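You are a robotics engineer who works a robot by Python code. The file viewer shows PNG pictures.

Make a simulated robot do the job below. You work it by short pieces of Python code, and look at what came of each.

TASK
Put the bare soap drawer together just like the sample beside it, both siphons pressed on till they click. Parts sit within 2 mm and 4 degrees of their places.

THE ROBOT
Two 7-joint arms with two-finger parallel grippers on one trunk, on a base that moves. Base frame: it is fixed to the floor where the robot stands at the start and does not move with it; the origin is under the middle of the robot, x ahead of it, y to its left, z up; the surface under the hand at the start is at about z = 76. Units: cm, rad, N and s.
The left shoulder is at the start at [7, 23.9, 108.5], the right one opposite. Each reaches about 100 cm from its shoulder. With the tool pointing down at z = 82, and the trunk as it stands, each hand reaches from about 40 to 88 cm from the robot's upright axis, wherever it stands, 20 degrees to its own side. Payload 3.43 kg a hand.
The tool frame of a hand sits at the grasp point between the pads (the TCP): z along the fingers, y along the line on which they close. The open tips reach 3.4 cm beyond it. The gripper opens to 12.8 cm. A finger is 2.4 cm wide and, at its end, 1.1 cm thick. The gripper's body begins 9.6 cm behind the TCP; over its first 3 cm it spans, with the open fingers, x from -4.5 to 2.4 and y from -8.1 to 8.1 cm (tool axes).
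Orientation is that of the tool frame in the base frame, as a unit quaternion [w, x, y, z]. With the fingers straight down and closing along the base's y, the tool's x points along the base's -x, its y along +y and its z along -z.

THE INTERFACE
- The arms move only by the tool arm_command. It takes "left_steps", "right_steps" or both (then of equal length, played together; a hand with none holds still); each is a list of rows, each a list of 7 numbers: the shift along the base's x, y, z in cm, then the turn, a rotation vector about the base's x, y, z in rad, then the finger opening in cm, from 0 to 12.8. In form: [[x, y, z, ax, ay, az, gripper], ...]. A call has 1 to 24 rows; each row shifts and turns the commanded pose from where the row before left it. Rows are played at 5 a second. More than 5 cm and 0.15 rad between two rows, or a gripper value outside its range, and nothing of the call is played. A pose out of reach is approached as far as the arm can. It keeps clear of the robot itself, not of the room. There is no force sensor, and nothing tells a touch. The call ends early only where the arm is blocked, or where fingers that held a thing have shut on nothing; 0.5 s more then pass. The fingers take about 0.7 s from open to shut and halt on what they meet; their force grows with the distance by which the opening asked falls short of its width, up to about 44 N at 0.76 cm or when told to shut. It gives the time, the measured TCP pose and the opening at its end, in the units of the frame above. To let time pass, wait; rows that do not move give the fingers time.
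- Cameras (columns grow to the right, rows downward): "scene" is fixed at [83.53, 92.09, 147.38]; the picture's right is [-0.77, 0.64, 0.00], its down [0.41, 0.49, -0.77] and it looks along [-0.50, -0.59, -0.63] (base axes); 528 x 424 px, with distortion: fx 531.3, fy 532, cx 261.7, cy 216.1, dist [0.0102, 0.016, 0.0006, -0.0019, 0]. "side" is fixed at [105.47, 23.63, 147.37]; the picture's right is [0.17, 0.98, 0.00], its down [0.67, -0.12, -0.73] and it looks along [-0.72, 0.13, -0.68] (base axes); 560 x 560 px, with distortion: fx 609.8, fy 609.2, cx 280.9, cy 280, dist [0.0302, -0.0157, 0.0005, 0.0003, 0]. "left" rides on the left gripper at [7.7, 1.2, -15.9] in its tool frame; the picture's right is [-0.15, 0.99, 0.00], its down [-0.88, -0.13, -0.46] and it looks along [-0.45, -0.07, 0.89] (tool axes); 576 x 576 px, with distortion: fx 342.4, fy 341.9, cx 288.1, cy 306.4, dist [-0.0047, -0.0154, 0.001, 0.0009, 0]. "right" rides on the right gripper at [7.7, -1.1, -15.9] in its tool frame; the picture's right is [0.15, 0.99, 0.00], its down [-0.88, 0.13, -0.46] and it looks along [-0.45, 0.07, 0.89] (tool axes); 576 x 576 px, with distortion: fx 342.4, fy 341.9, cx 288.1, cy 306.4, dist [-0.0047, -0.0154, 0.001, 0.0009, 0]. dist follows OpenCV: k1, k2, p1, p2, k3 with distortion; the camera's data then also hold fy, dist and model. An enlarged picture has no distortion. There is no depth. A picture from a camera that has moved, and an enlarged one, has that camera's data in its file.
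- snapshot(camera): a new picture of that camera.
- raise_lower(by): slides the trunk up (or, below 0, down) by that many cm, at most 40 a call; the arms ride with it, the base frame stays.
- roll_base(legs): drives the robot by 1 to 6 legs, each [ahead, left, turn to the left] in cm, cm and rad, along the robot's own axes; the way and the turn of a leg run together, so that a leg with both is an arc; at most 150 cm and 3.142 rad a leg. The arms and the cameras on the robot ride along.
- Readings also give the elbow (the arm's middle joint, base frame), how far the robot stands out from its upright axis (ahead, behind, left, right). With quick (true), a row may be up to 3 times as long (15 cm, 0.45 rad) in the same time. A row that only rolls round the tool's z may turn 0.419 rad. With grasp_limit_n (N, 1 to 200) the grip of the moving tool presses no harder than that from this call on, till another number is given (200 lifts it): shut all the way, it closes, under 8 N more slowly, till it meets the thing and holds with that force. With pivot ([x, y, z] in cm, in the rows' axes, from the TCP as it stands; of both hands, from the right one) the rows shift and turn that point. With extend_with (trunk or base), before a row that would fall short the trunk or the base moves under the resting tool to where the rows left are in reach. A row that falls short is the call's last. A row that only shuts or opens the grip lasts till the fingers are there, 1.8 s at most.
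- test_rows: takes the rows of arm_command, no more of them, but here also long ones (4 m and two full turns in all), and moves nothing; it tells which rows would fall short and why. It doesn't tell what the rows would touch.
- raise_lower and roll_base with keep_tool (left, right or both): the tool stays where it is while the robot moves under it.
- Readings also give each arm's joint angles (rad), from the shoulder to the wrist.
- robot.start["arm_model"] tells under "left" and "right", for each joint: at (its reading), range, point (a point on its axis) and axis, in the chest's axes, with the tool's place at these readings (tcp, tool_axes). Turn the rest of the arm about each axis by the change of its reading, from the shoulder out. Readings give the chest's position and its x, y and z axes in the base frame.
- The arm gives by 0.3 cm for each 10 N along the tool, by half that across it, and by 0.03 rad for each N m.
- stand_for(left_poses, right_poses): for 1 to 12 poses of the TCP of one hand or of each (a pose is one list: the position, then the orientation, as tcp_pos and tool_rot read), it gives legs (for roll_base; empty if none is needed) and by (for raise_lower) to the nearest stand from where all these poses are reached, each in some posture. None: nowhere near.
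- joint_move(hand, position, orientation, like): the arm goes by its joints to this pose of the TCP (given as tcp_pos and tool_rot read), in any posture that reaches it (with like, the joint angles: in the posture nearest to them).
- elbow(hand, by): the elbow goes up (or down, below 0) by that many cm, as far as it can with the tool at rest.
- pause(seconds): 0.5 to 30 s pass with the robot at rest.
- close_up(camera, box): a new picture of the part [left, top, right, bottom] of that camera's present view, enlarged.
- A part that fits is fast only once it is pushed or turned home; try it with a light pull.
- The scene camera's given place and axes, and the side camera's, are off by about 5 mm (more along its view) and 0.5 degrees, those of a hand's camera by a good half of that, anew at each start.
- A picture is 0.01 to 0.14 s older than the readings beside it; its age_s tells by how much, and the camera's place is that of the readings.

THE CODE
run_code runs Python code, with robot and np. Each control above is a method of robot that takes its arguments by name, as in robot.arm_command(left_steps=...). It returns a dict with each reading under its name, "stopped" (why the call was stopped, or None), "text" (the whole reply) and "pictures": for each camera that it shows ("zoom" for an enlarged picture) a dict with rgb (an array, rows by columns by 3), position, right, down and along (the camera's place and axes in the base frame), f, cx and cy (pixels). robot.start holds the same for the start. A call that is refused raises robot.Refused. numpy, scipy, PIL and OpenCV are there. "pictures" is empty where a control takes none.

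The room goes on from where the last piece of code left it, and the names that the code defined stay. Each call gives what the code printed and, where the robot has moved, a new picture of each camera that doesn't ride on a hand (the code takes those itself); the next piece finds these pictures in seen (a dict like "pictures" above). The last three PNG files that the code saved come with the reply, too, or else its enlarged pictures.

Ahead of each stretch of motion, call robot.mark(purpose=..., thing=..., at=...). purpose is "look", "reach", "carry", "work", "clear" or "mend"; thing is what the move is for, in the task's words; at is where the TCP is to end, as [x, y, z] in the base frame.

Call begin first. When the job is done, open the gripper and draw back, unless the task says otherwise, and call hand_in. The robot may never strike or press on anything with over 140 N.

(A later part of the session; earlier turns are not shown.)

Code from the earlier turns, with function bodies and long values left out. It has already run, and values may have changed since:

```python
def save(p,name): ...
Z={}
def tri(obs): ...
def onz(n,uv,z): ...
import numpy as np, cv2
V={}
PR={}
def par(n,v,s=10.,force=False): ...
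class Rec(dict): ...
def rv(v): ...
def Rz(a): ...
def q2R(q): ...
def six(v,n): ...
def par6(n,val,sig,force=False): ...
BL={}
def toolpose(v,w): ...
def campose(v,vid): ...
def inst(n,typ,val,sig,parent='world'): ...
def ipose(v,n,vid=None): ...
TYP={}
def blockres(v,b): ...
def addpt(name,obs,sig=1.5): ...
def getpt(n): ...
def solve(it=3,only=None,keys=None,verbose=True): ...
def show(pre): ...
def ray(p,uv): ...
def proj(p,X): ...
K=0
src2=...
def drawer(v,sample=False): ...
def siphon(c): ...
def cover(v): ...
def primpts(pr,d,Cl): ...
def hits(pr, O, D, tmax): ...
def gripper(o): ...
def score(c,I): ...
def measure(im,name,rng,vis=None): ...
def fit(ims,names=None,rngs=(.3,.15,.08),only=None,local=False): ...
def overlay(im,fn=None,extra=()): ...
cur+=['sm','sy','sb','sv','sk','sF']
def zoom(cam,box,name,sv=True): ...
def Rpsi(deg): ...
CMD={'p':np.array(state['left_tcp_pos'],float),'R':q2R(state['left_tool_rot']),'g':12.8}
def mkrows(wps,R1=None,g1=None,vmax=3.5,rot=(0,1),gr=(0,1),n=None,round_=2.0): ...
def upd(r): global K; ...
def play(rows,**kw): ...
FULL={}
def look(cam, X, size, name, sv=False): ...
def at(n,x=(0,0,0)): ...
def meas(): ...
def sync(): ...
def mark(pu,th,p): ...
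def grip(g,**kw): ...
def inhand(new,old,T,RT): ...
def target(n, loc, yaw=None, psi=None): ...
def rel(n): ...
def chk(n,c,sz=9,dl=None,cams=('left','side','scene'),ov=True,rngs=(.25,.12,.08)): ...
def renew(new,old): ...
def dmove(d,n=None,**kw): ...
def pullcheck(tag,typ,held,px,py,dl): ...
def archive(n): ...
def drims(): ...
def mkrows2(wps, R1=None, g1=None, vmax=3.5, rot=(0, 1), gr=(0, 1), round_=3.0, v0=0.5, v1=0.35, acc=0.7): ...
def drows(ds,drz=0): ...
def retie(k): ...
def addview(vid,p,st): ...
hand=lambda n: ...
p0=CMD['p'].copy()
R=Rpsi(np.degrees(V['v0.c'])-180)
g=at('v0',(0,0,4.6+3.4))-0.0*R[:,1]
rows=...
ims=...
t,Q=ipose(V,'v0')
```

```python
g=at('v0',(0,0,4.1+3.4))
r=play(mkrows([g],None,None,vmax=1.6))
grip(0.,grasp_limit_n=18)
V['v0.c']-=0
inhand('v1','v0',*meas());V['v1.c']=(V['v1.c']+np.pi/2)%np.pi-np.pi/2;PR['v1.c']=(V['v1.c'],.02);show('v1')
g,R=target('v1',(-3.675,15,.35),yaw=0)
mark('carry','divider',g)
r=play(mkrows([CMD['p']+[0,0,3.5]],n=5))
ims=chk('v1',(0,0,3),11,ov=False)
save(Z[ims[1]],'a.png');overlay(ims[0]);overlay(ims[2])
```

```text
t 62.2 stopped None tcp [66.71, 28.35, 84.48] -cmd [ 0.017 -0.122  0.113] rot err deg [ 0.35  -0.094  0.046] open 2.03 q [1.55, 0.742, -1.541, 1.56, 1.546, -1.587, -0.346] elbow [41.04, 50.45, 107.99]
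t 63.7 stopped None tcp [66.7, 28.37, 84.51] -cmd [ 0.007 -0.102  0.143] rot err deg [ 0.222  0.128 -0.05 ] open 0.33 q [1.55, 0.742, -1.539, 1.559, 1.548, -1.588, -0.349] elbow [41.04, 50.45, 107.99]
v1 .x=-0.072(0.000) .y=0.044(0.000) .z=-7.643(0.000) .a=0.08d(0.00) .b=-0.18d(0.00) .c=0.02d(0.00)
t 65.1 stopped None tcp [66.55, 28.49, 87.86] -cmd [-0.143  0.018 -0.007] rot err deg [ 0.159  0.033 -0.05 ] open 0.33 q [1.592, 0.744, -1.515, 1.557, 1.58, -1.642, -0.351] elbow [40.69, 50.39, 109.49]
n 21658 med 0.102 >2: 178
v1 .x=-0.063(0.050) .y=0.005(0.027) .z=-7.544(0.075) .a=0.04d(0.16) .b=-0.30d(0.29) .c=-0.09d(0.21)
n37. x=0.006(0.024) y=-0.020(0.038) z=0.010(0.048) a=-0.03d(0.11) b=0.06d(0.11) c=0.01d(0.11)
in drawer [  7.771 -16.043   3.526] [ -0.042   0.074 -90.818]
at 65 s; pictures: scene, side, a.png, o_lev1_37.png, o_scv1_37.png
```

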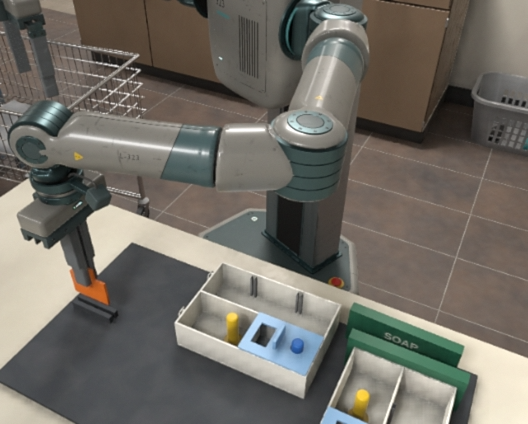

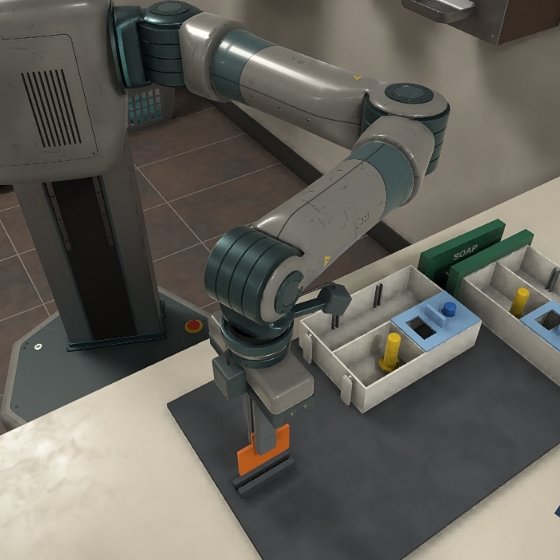

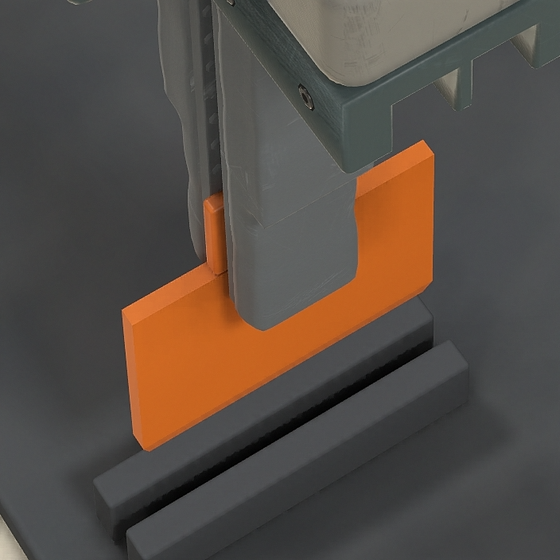

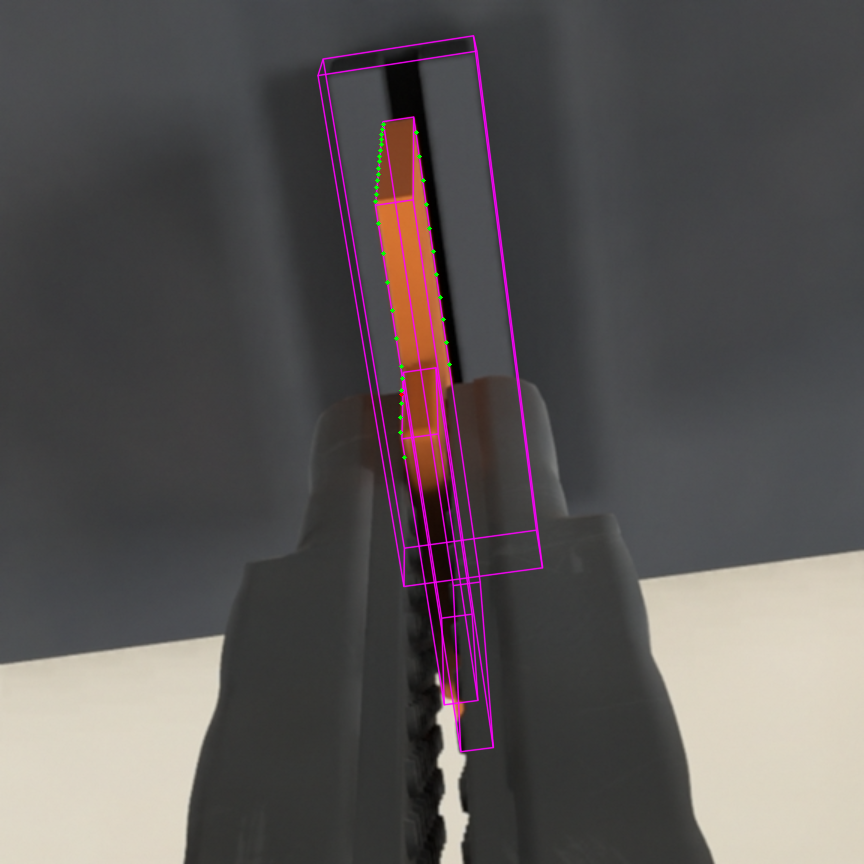

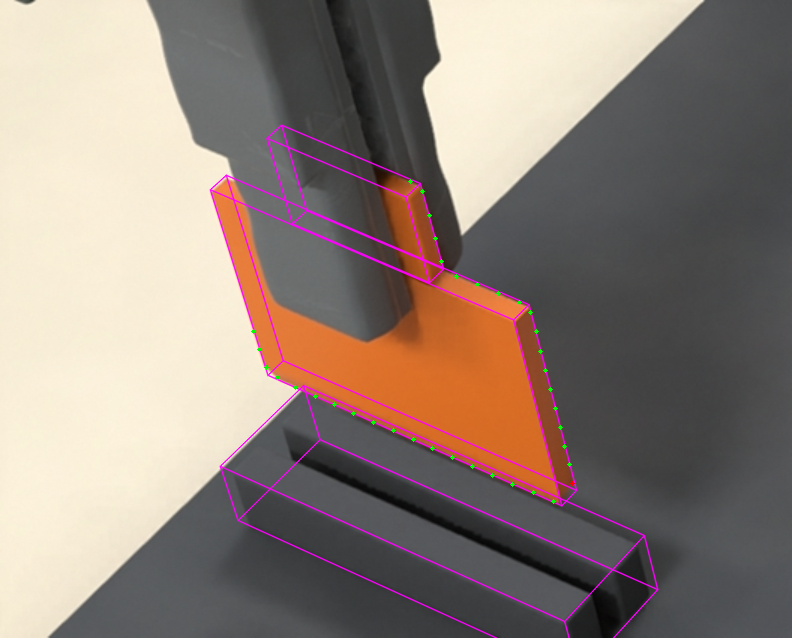

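```python
par('V.c',.25,.15)
TYP['div']=lambda v:[('box',(-v['V.w']/2,-v['V.t']/2,v['V.c']),(v['V.w']/2,v['V.t']/2,v['V.h']),'orange'),('box',(v['V.tx']-v['V.tw']/2,-v['V.t']/2+.005,v['V.h']),(v['V.tx']+v['V.tw']/2,v['V.t']/2-.005,v['V.th']),'orange')]
i0=src2.index('def measure');i1=src2.index('def fit(')
msrc=src2[i0:i1].replace("g[0]=('box',(-5.5,-8.5,-30),(5.5,8.5,-9.4));","g[0]=('box',(-2.6,-6.7,-16),(2.6,6.7,-9.4));g.append(('box',(-4.7,-1.9,-15),(0,1.9,-9.4)));g.append(('box',(-4.5,-4.5,-30),(4.5,4.5,-15)));").replace("(0,-4,-22),(11,5,-12)","(0,-1.5,-20),(11,3.5,-14)")
exec(msrc)
fit(ims,rngs=(.12,.08));show('v1');show('V.');show('sv');print(V['V.c'])
p0=CMD['p'].copy()
g,R=target('v1',(-3.678,V['D.g2'],5.95),yaw=0)
rows=mkrows2([[p0[0],p0[1],94.3],[g[0],g[1],94.3],g],R,round_=3.5,vmax=3.5,rot=(.05,.9));print(len(rows))
r=play(rows)
if not r['stopped']:
    renew('v2','v1');ims=chk('v2',(0,0,1.5),13,(0,14,5));show('dr.');show('v1');print(meas()[0]-CMD['p'],V['D.g2'],rel('v1'))
```

```text
n 21676 med 0.102 >2: 178
v1 .x=-0.060(0.048) .y=0.013(0.027) .z=-7.623(0.075) .a=0.12d(0.16) .b=-0.22d(0.24) .c=-0.02d(0.19)
V. w=6.948(0.014) t=0.411(0.014) h=4.948(0.020) tw=3.125(0.016) th=7.071(0.020) tx=0.005(0.010) c=6.96d(1.87)
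sv .x=-3.679(0.067) .y=14.987(0.078) .z=0.415(0.103) .a=0.00d(0.00) .b=0.00d(0.00) .c=0.00d(0.00)
0.12139714702570224
19
t 69.3 stopped None tcp [43.58, 52.31, 90.38] -cmd [-0.02  -0.032 -0.058] rot err deg [0.012 0.159 0.163] open 0.33 q [1.696, 1.503, -1.527, 2.035, 1.656, -1.719, 0.96] elbow [13.41, 66.65, 109.02]
n 22380 med 0.102 >2: 183
v2 .x=-0.078(0.030) .y=-0.021(0.023) .z=-7.559(0.060) .a=-0.24d(0.14) .b=-0.49d(0.31) .c=-0.07d(0.16)
n38. x=0.023(0.028) y=-0.038(0.028) z=0.046(0.026) a=-0.07d(0.08) b=-0.03d(0.09) c=-0.06d(0.05)
in drawer [-3.763 14.911  6.05 ] [-0.224  0.293  0.12 ]
dr. x=52.958(0.022) y=40.091(0.022) z=0.000(0.000) a=0.00d(0.00) b=0.00d(0.00) c=23.95d(0.05)
v1 .x=-0.072(0.047) .y=0.007(0.025) .z=-7.636(0.073) .a=0.18d(0.15) .b=-0.22d(0.24) .c=-0.01d(0.19)
[-0.042 -0.078  0.03 ] 14.99593116708073 (array([-3.757, 14.939,  5.974]), array([ 0.05 , -0.121,  0.178]))
at 69 s; pictures: scene, side, o_lev2_38.png, o_siv2_38.png, o_scv2_38.png
```

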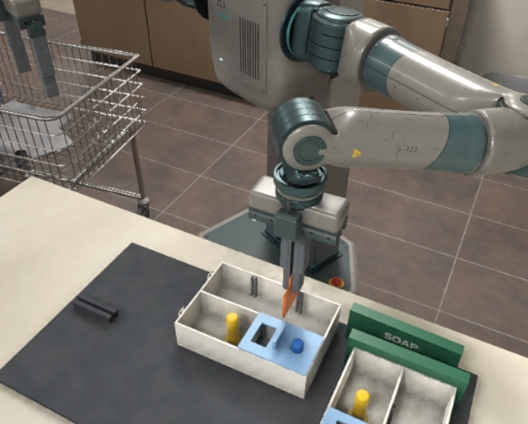

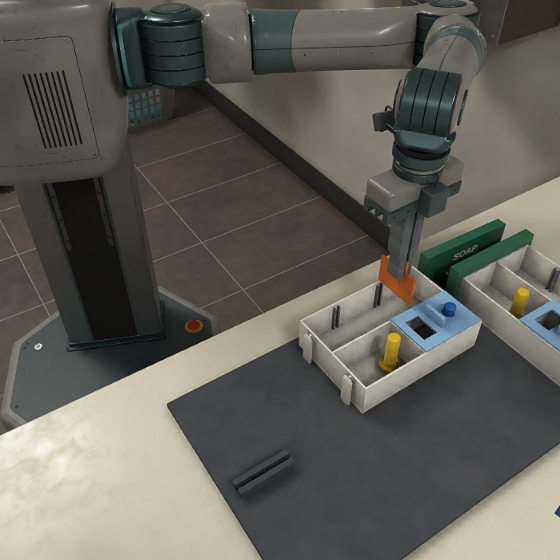

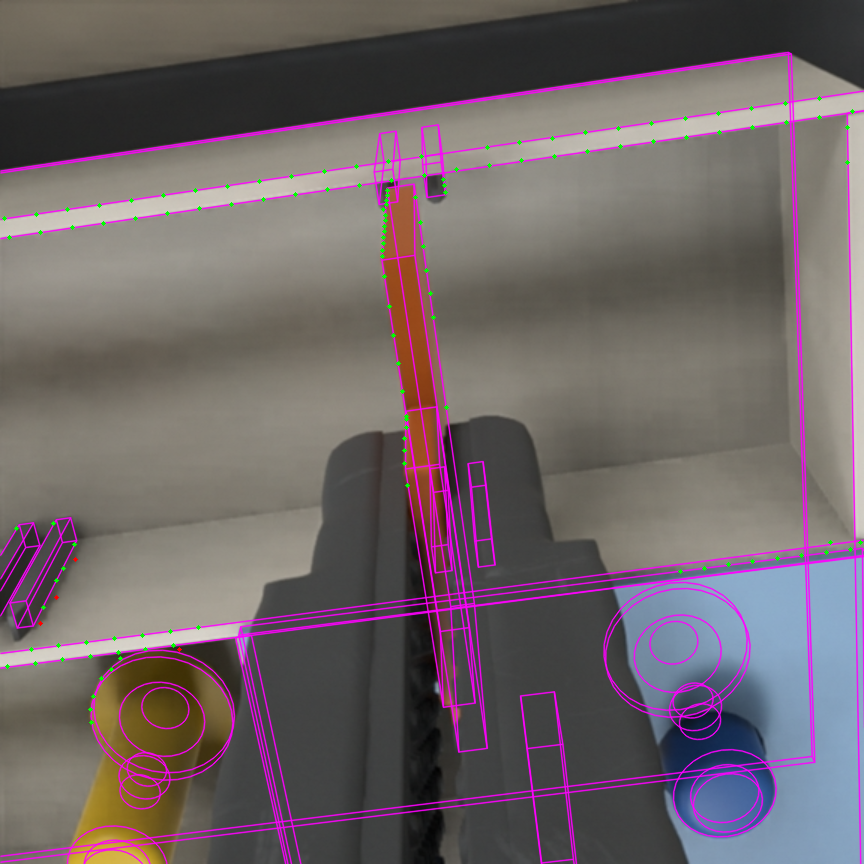

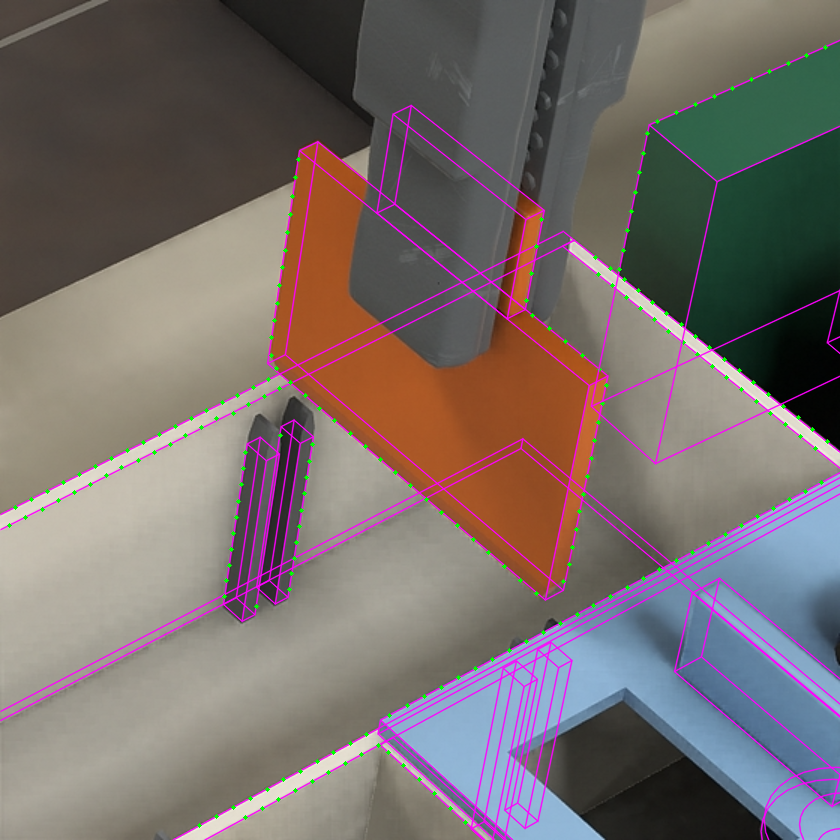

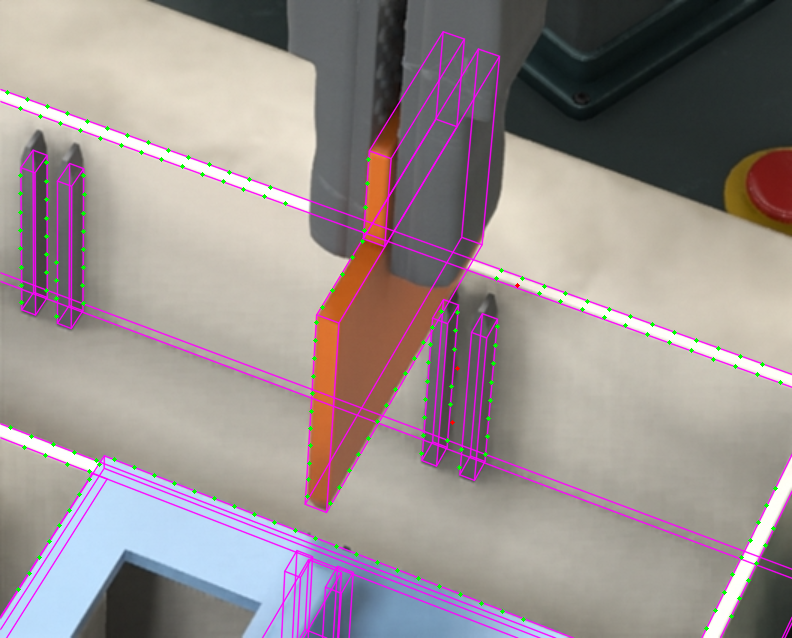

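```python
r=play(drows([[.06,.055,-.2],[0,0,-.25],[0,0,-.25],[0,0,-.25],[0,0,-.3],[0,0,-.3]]))
archive('dr');renew('v3','v2');ims=chk('v3',(0,0,2.5),13,(0,14,5));show('dr.');print(ipose(V,'dr')[1].T@(meas()[0]-CMD['p']))
```

```text
t 70.9 stopped None tcp [43.63, 52.52, 88.8] -cmd [-0.002  0.104 -0.088] rot err deg [0.012 0.159 0.163] open 0.33 q [1.665, 1.508, -1.543, 2.037, 1.632, -1.679, 0.955] elbow [12.9, 66.52, 108.98]
n 23047 med 0.102 >2: 195
v3 .x=-0.088(0.033) .y=-0.054(0.023) .z=-7.604(0.059) .a=-0.50d(0.16) .b=-0.55d(0.35) .c=-0.12d(0.17)
n39. x=0.008(0.026) y=0.003(0.026) z=0.000(0.027) a=-0.00d(0.09) b=-0.00d(0.10) c=-0.01d(0.07)
in drawer [-3.653 14.958  4.382] [-0.278  0.558  0.058]
dr. x=52.956(0.022) y=40.091(0.023) z=0.000(0.000) a=0.00d(0.00) b=0.00d(0.00) c=23.97d(0.07)
[-0.019 -0.032 -0.04 ]
at 71 s; pictures: scene, side, o_lev3_39.png, o_siv3_39.png, o_scv3_39.png
```

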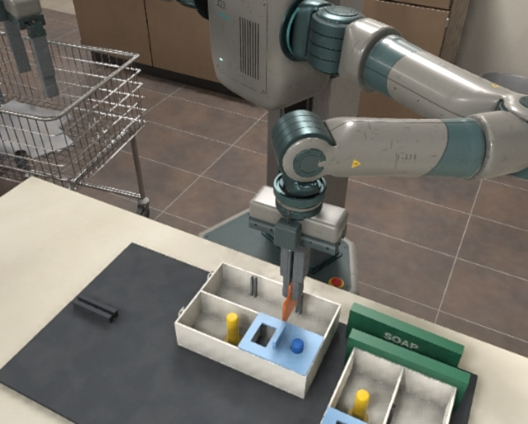

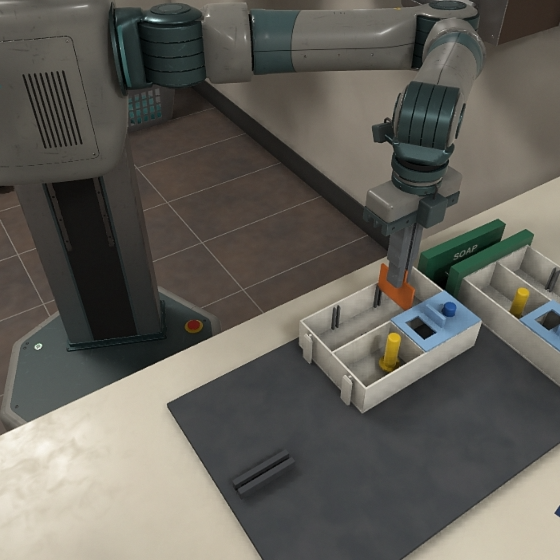

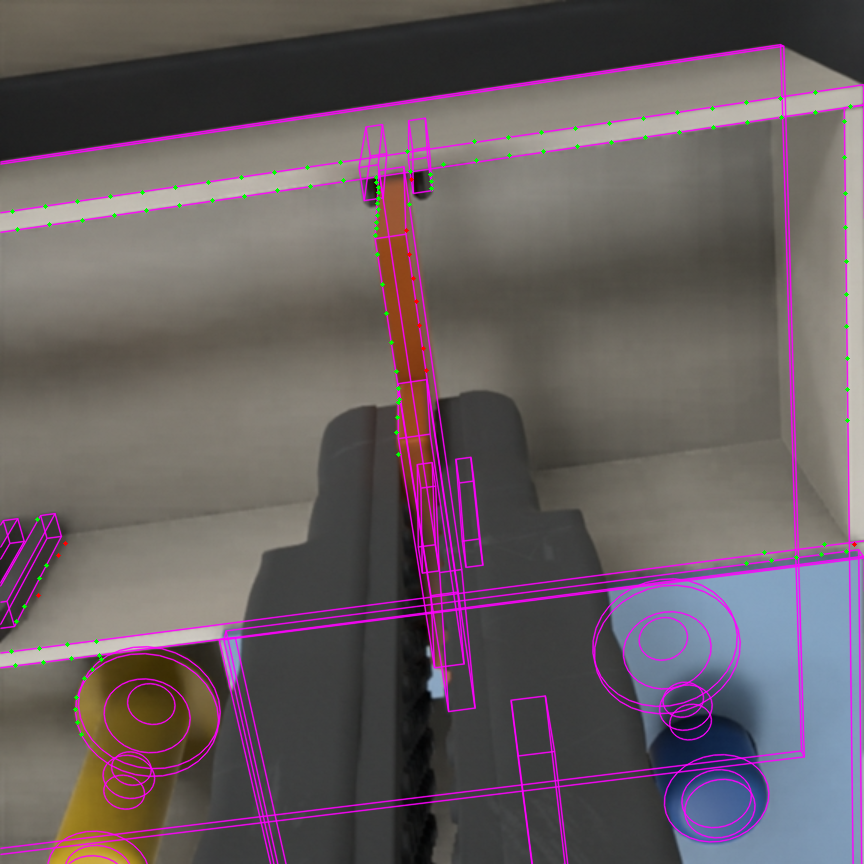

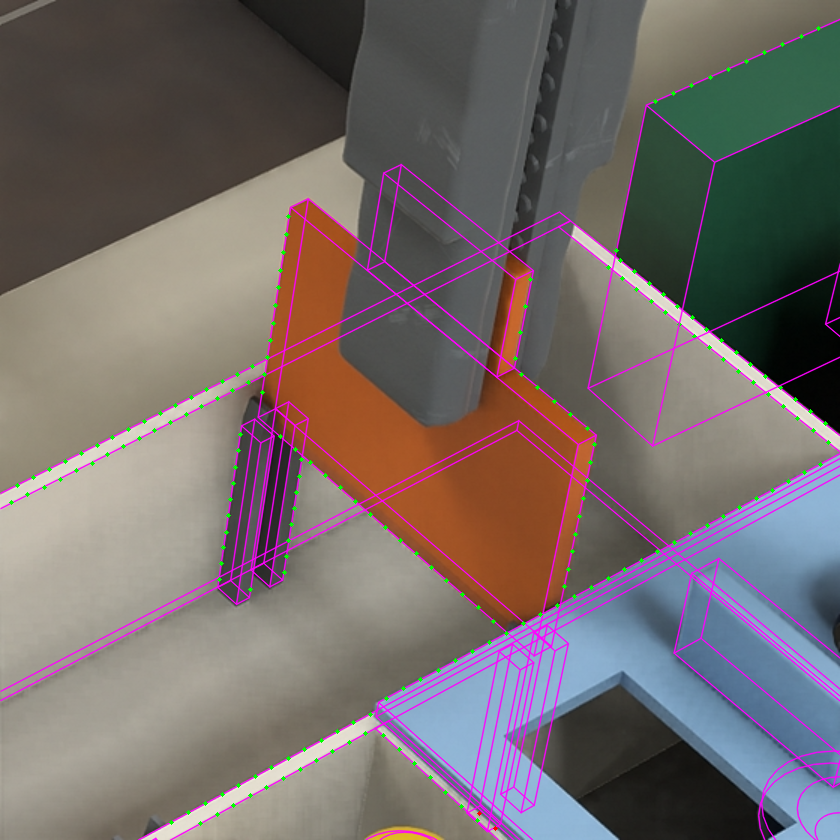

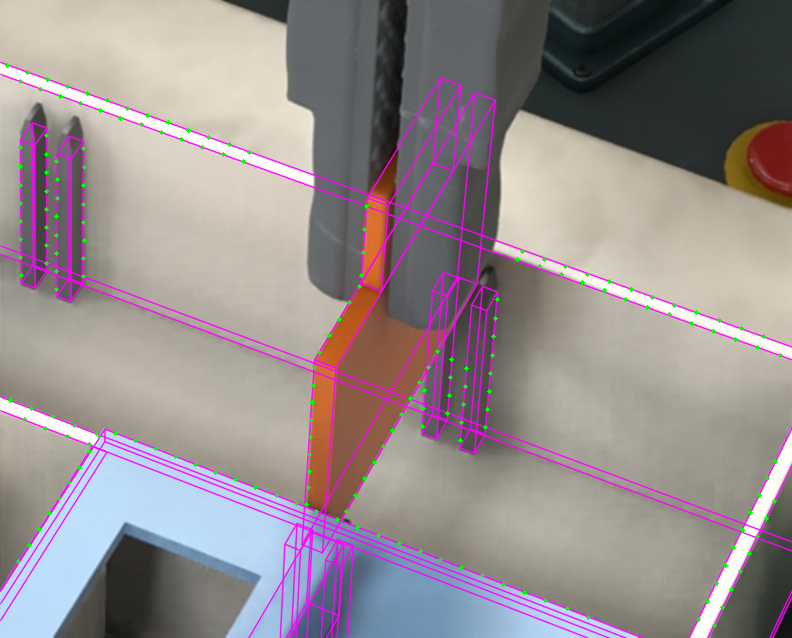

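```python
mark('work','divider',meas()[0]-[0,0,4])
r=play(drows([[0,0,-z] for z in(.4,.6,.7,.7,.65,.5,.4,.3)]))
archive('dr');renew('v4','v3');ims=chk('v4',(0,0,4),13,(0,14,5));show('dr.');print(ipose(V,'dr')[1].T@(meas()[0]-CMD['p']))
```

```text
t 72.8 stopped None tcp [43.52, 52.39, 84.84] -cmd [-0.112 -0.026  0.202] rot err deg [0.012 0.159 0.163] open 0.33 q [1.592, 1.515, -1.58, 2.044, 1.578, -1.581, 0.951] elbow [12.67, 66.36, 108.22]
n 23609 med 0.101 >2: 197
v4 .x=-0.135(0.072) .y=-0.087(0.029) .z=-7.583(0.060) .a=-0.68d(0.25) .b=-0.16d(0.60) .c=-0.08d(0.31)
n40. x=0.014(0.023) y=0.000(0.025) z=0.026(0.027) a=0.00d(0.10) b=-0.01d(0.10) c=0.00d(0.07)
in drawer [-3.698 14.961  0.395] [0.105 0.696 0.094]
dr. x=52.960(0.020) y=40.104(0.020) z=0.000(0.000) a=0.00d(0.00) b=0.00d(0.00) c=24.00d(0.06)
[-0.015  0.008  0.201]
at 73 s; pictures: scene, side, o_lev4_40.png, o_siv4_40.png, o_scv4_40.png
```

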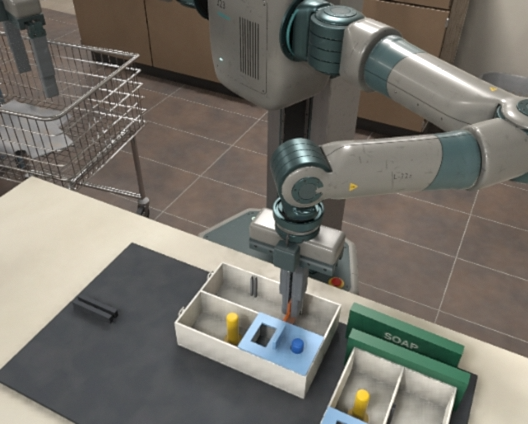

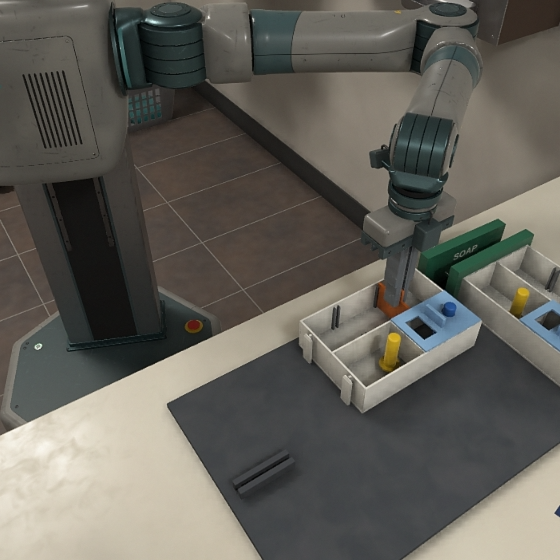

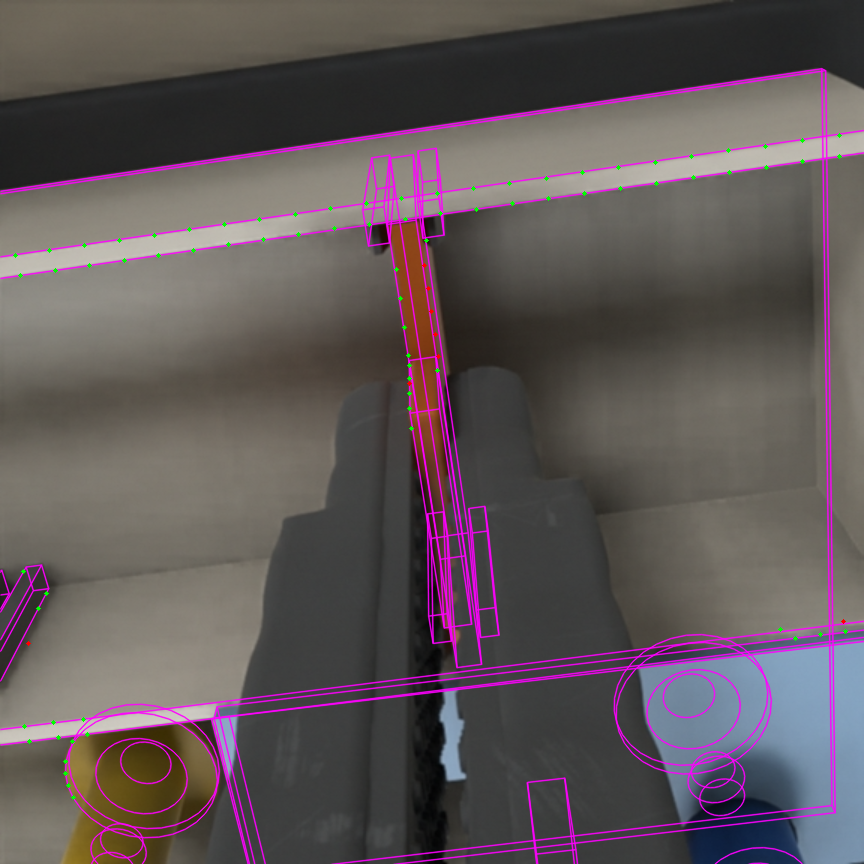

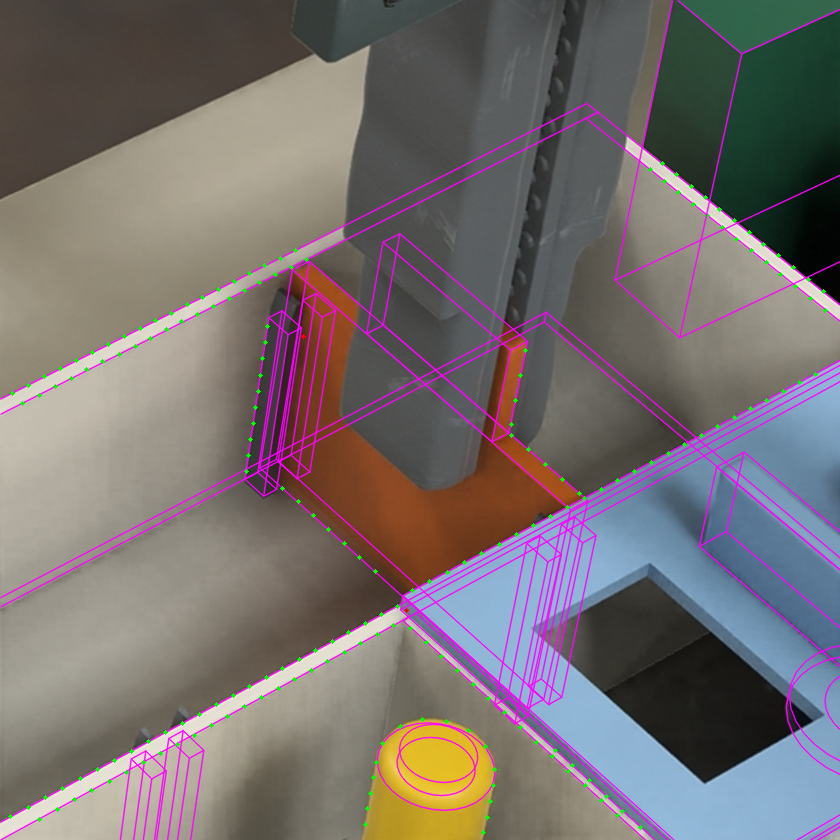

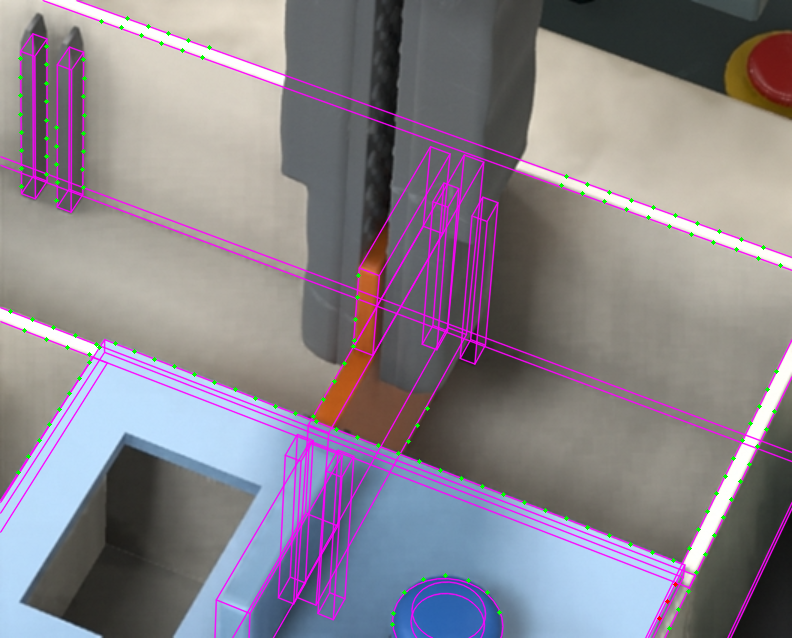

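```python
mark('clear','divider',CMD['p']+[0,0,6])
grip(1.8)
p0=CMD['p'].copy()
R=Rpsi(np.degrees(V['f0.c']));g=at('f0',(0,0,3.9+3.4))
mark('reach','drawer front',g)
rows=mkrows2([[p0[0],p0[1],91.5],[g[0],g[1],91.5],g+[0,0,4.2]],R,3.2,round_=2.5,vmax=3.8,gr=(.2,.35),rot=(.16,.95),v0=.6,acc=.8);print(len(rows))
print(robot.test_rows(left_steps=rows)['text'])
r=play(rows)
archive('dr')
inst('av','div',[-3.68,15,.4,0,0,0],[.2,.2,.2,.02,.02,.02],'dr');cur[cur.index('v4')]='av'
ims=drims()+[look('left',at('f0',(0,0,6)),22,'lF'),look('scene',at('f0',(0,0,5)),22,'cF'),look('side',at('f0',(0,0,5)),22,'sF'),look('left',at('f0',(0,-2,6)),11,'lF2')]
fit(ims,rngs=(.25,.12,.08));show('dr.');show('ak.');show('av.');show('f0');show('F.');t,Q=ipose(V,'f0');print(Q.T@(meas()[0]-t),Q.T@(at('sF')-t))
overlay(ims[2]);save(FULL['left@%d'%K],'l.png');overlay(ims[7])
```

```text
t 73.3 stopped None tcp [43.62, 52.43, 84.56] -cmd [-0.012  0.014 -0.078] rot err deg [0.012 0.159 0.163] open 1.85 q [1.588, 1.513, -1.581, 2.044, 1.578, -1.58, 0.951] elbow [12.67, 66.36, 108.22]
17
every row is in reach
t 77.1 stopped None tcp [34.03, 67.16, 88.36] -cmd [-0.022  0.021 -0.001] rot err deg [-0.284  0.194 -0.261] open 3.26 q [1.672, 1.803, -1.545, 1.88, 1.588, -1.698, 2.018] elbow [0.28, 66.56, 107.65]
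n 25476 med 0.1 >2: 214
dr. x=52.942(0.017) y=40.105(0.018) z=0.000(0.000) a=0.00d(0.00) b=0.00d(0.00) c=23.97d(0.05)
ak. x=3.655(0.014) y=16.365(0.015) z=4.811(0.018) a=0.09d(0.15) b=-0.03d(0.18) c=-0.27d(0.13)
av. x=-3.687(0.057) y=14.999(0.026) z=0.385(0.024) a=-0.30d(0.26) b=0.04d(0.49) c=0.22d(0.33)
f0 .x=34.032(0.022) .y=67.152(0.021) .z=0.000(0.000) .a=0.00d(0.00) .b=0.00d(0.00) .c=111.30d(0.05)
F. w=17.188(0.017) t=1.811(0.008) h=6.941(0.014)
[-0.089 -0.044 11.518] [ 1.75  -4.767  0.091]
at 77 s; pictures: scene, side, o_cd242.png, l.png, o_lF242.png
```

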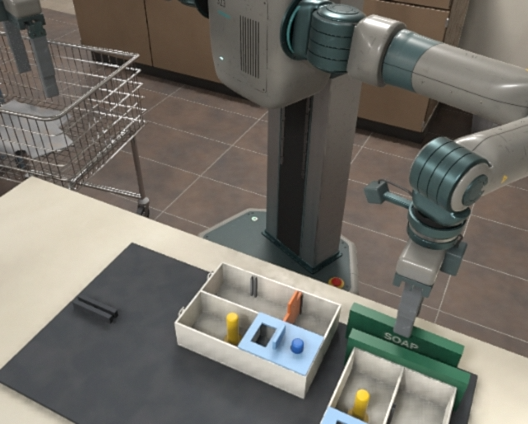

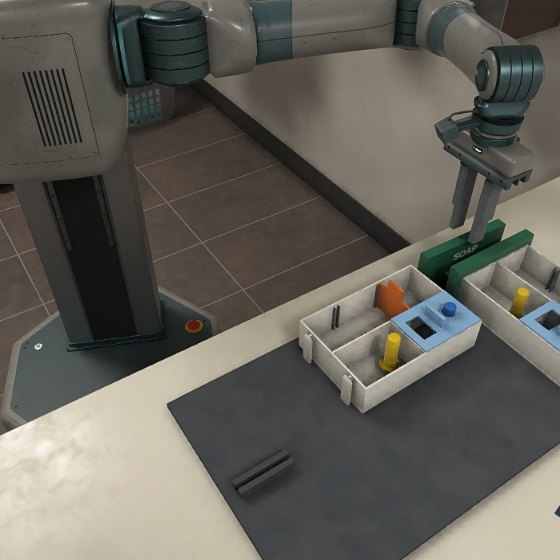

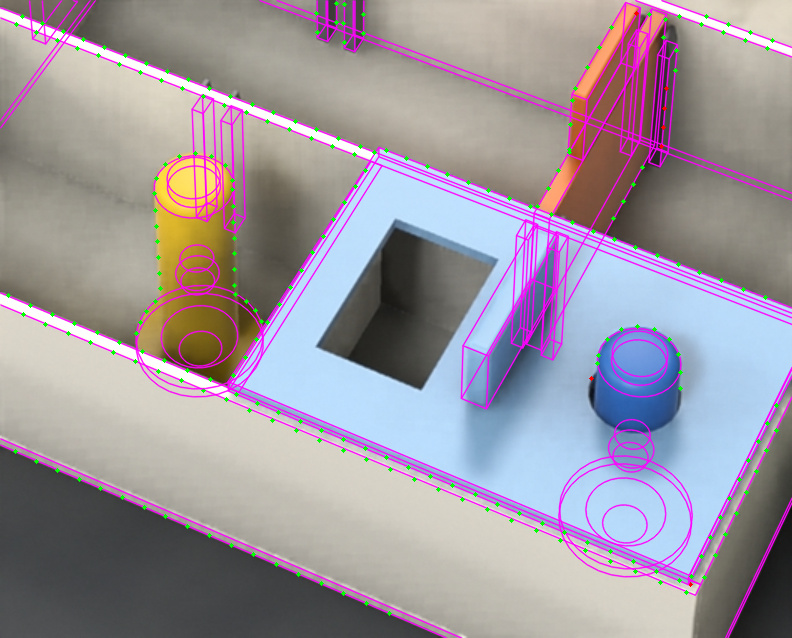

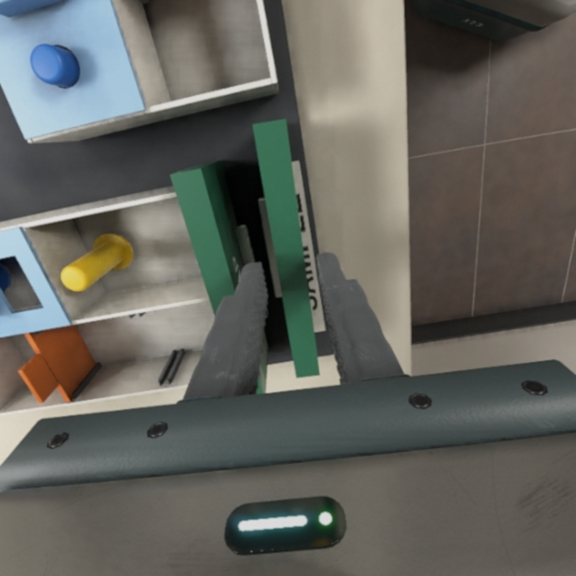

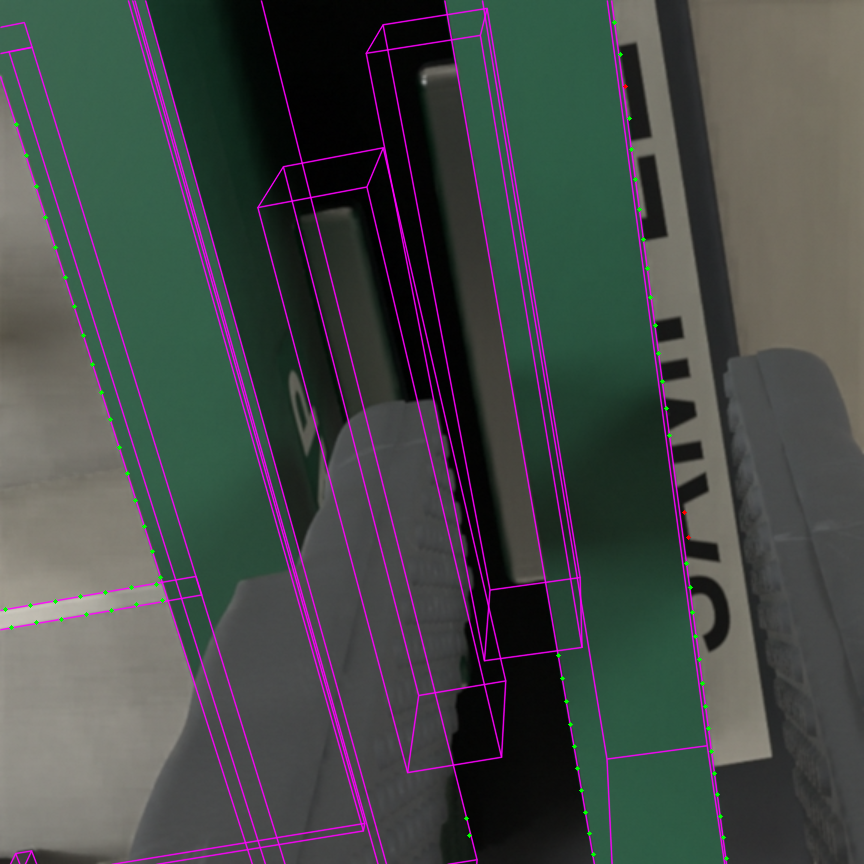

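```python
g=at('f0',(0.02,0,5.42+3.4));R=Rpsi(np.degrees(V['f0.c'])+.1)
mark('reach','drawer front',g)
r=play(mkrows([g],R,None,vmax=1.2))
grip(0.,grasp_limit_n=22)
inhand('f1','f0',*meas());show('f1')
ims=chk('f1',(0,0,4),22,ov=False);print(ipose(V,'f0')[1].T@(meas()[0]-at('f0')))
```

```text
t 78.0 stopped None tcp [33.87, 67.3, 85.71] -cmd [-0.155  0.13   0.032] rot err deg [-0.344  0.512  0.106] open 3.26 q [1.682, 1.812, -1.625, 1.883, 1.566, -1.635, 2.018] elbow [0.24, 66.24, 107.45]
t 79.9 stopped None tcp [34.01, 67.23, 85.78] -cmd [-0.015  0.06   0.102] rot err deg [-0.314  0.353  0.201] open 1.76 q [1.681, 1.81, -1.623, 1.885, 1.566, -1.634, 2.023] elbow [0.25, 66.44, 107.42]
f1 .x=-0.056(0.000) .y=-0.061(0.000) .z=-8.922(0.000) .a=-0.44d(0.00) .b=-0.16d(0.00) .c=-0.30d(0.00)
n 25972 med 0.1 >2: 214
f1 .x=-0.054(0.032) .y=-0.030(0.072) .z=-8.916(0.066) .a=-0.09d(0.60) .b=-0.15d(0.23) .c=0.00d(0.13)
n44. x=-0.022(0.029) y=-0.011(0.029) z=-0.009(0.036) a=-0.01d(0.11) b=0.00d(0.11) c=-0.02d(0.09)
in drawer [-6.353 32.308  0.008] [ 0.353 -0.037 87.64 ]
[-0.02   0.023  8.923]
at 80 s; pictures: scene, side, 338_zoom.png, 340_zoom.png, 342_zoom.png
```

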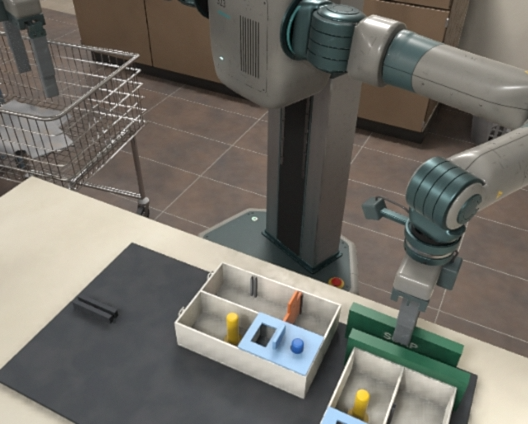

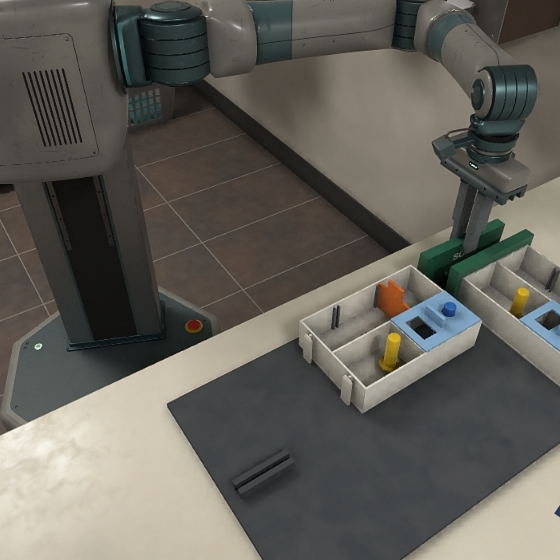

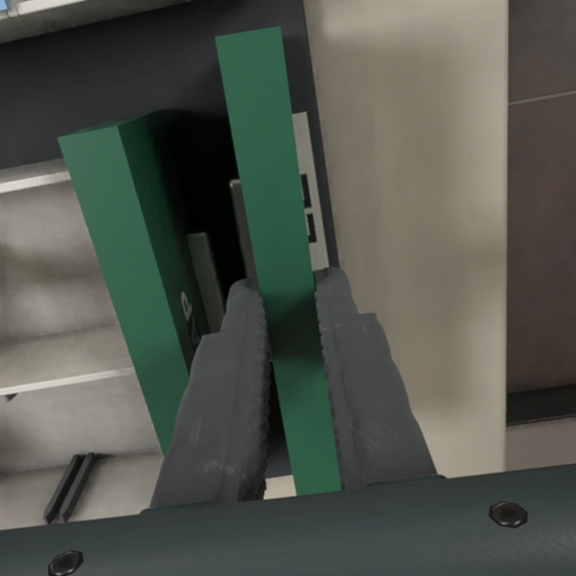

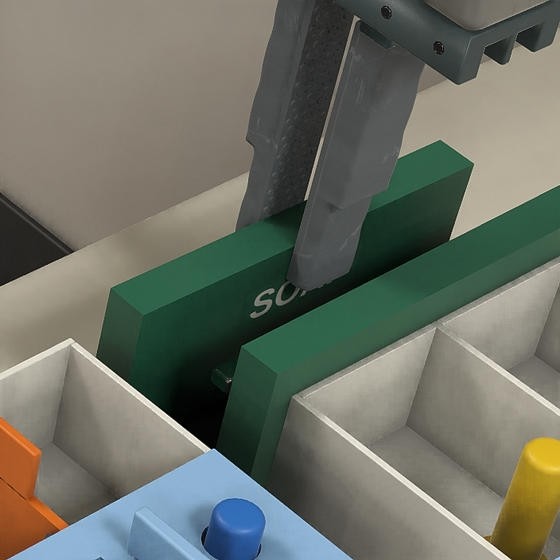

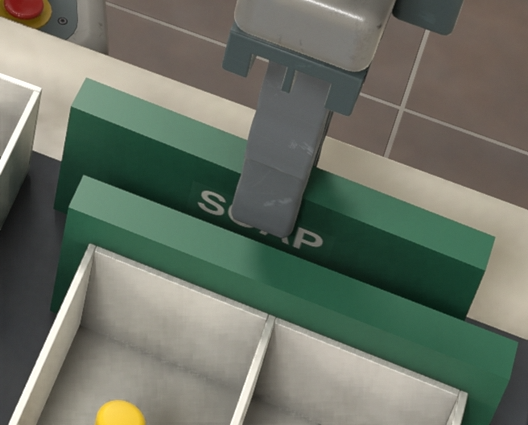

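```python
g,R=target('f1',(0,-.955,.09),yaw=0)
mark('carry','drawer front',g)
r=play(mkrows([CMD['p']+[0,0,2.0]],n=4))
renew('f2','f1');ims=chk('f2',(0,0,4),22);show('f1')
```

```text
t 81.0 stopped None tcp [34.08, 67.23, 87.7] -cmd [0.055 0.06  0.022] rot err deg [-0.314  0.353  0.201] open 1.76 q [1.688, 1.806, -1.574, 1.881, 1.581, -1.688, 2.023] elbow [0.2, 66.34, 107.73]
n 26462 med 0.1 >2: 222
f2 .x=-0.085(0.030) .y=-0.001(0.043) .z=-8.887(0.064) .a=0.03d(0.35) .b=0.01d(0.22) .c=0.04d(0.12)
n45. x=-0.068(0.027) y=-0.036(0.027) z=0.023(0.037) a=-0.00d(0.11) b=0.01d(0.10) c=0.00d(0.08)
in drawer [-6.326 32.259  1.94 ] [ 0.406  0.098 87.666]
f1 .x=-0.051(0.032) .y=-0.025(0.071) .z=-8.922(0.065) .a=-0.10d(0.60) .b=-0.16d(0.23) .c=-0.01d(0.13)
at 81 s; pictures: scene, side, o_lef2_45.png, o_sif2_45.png, o_scf2_45.png
```

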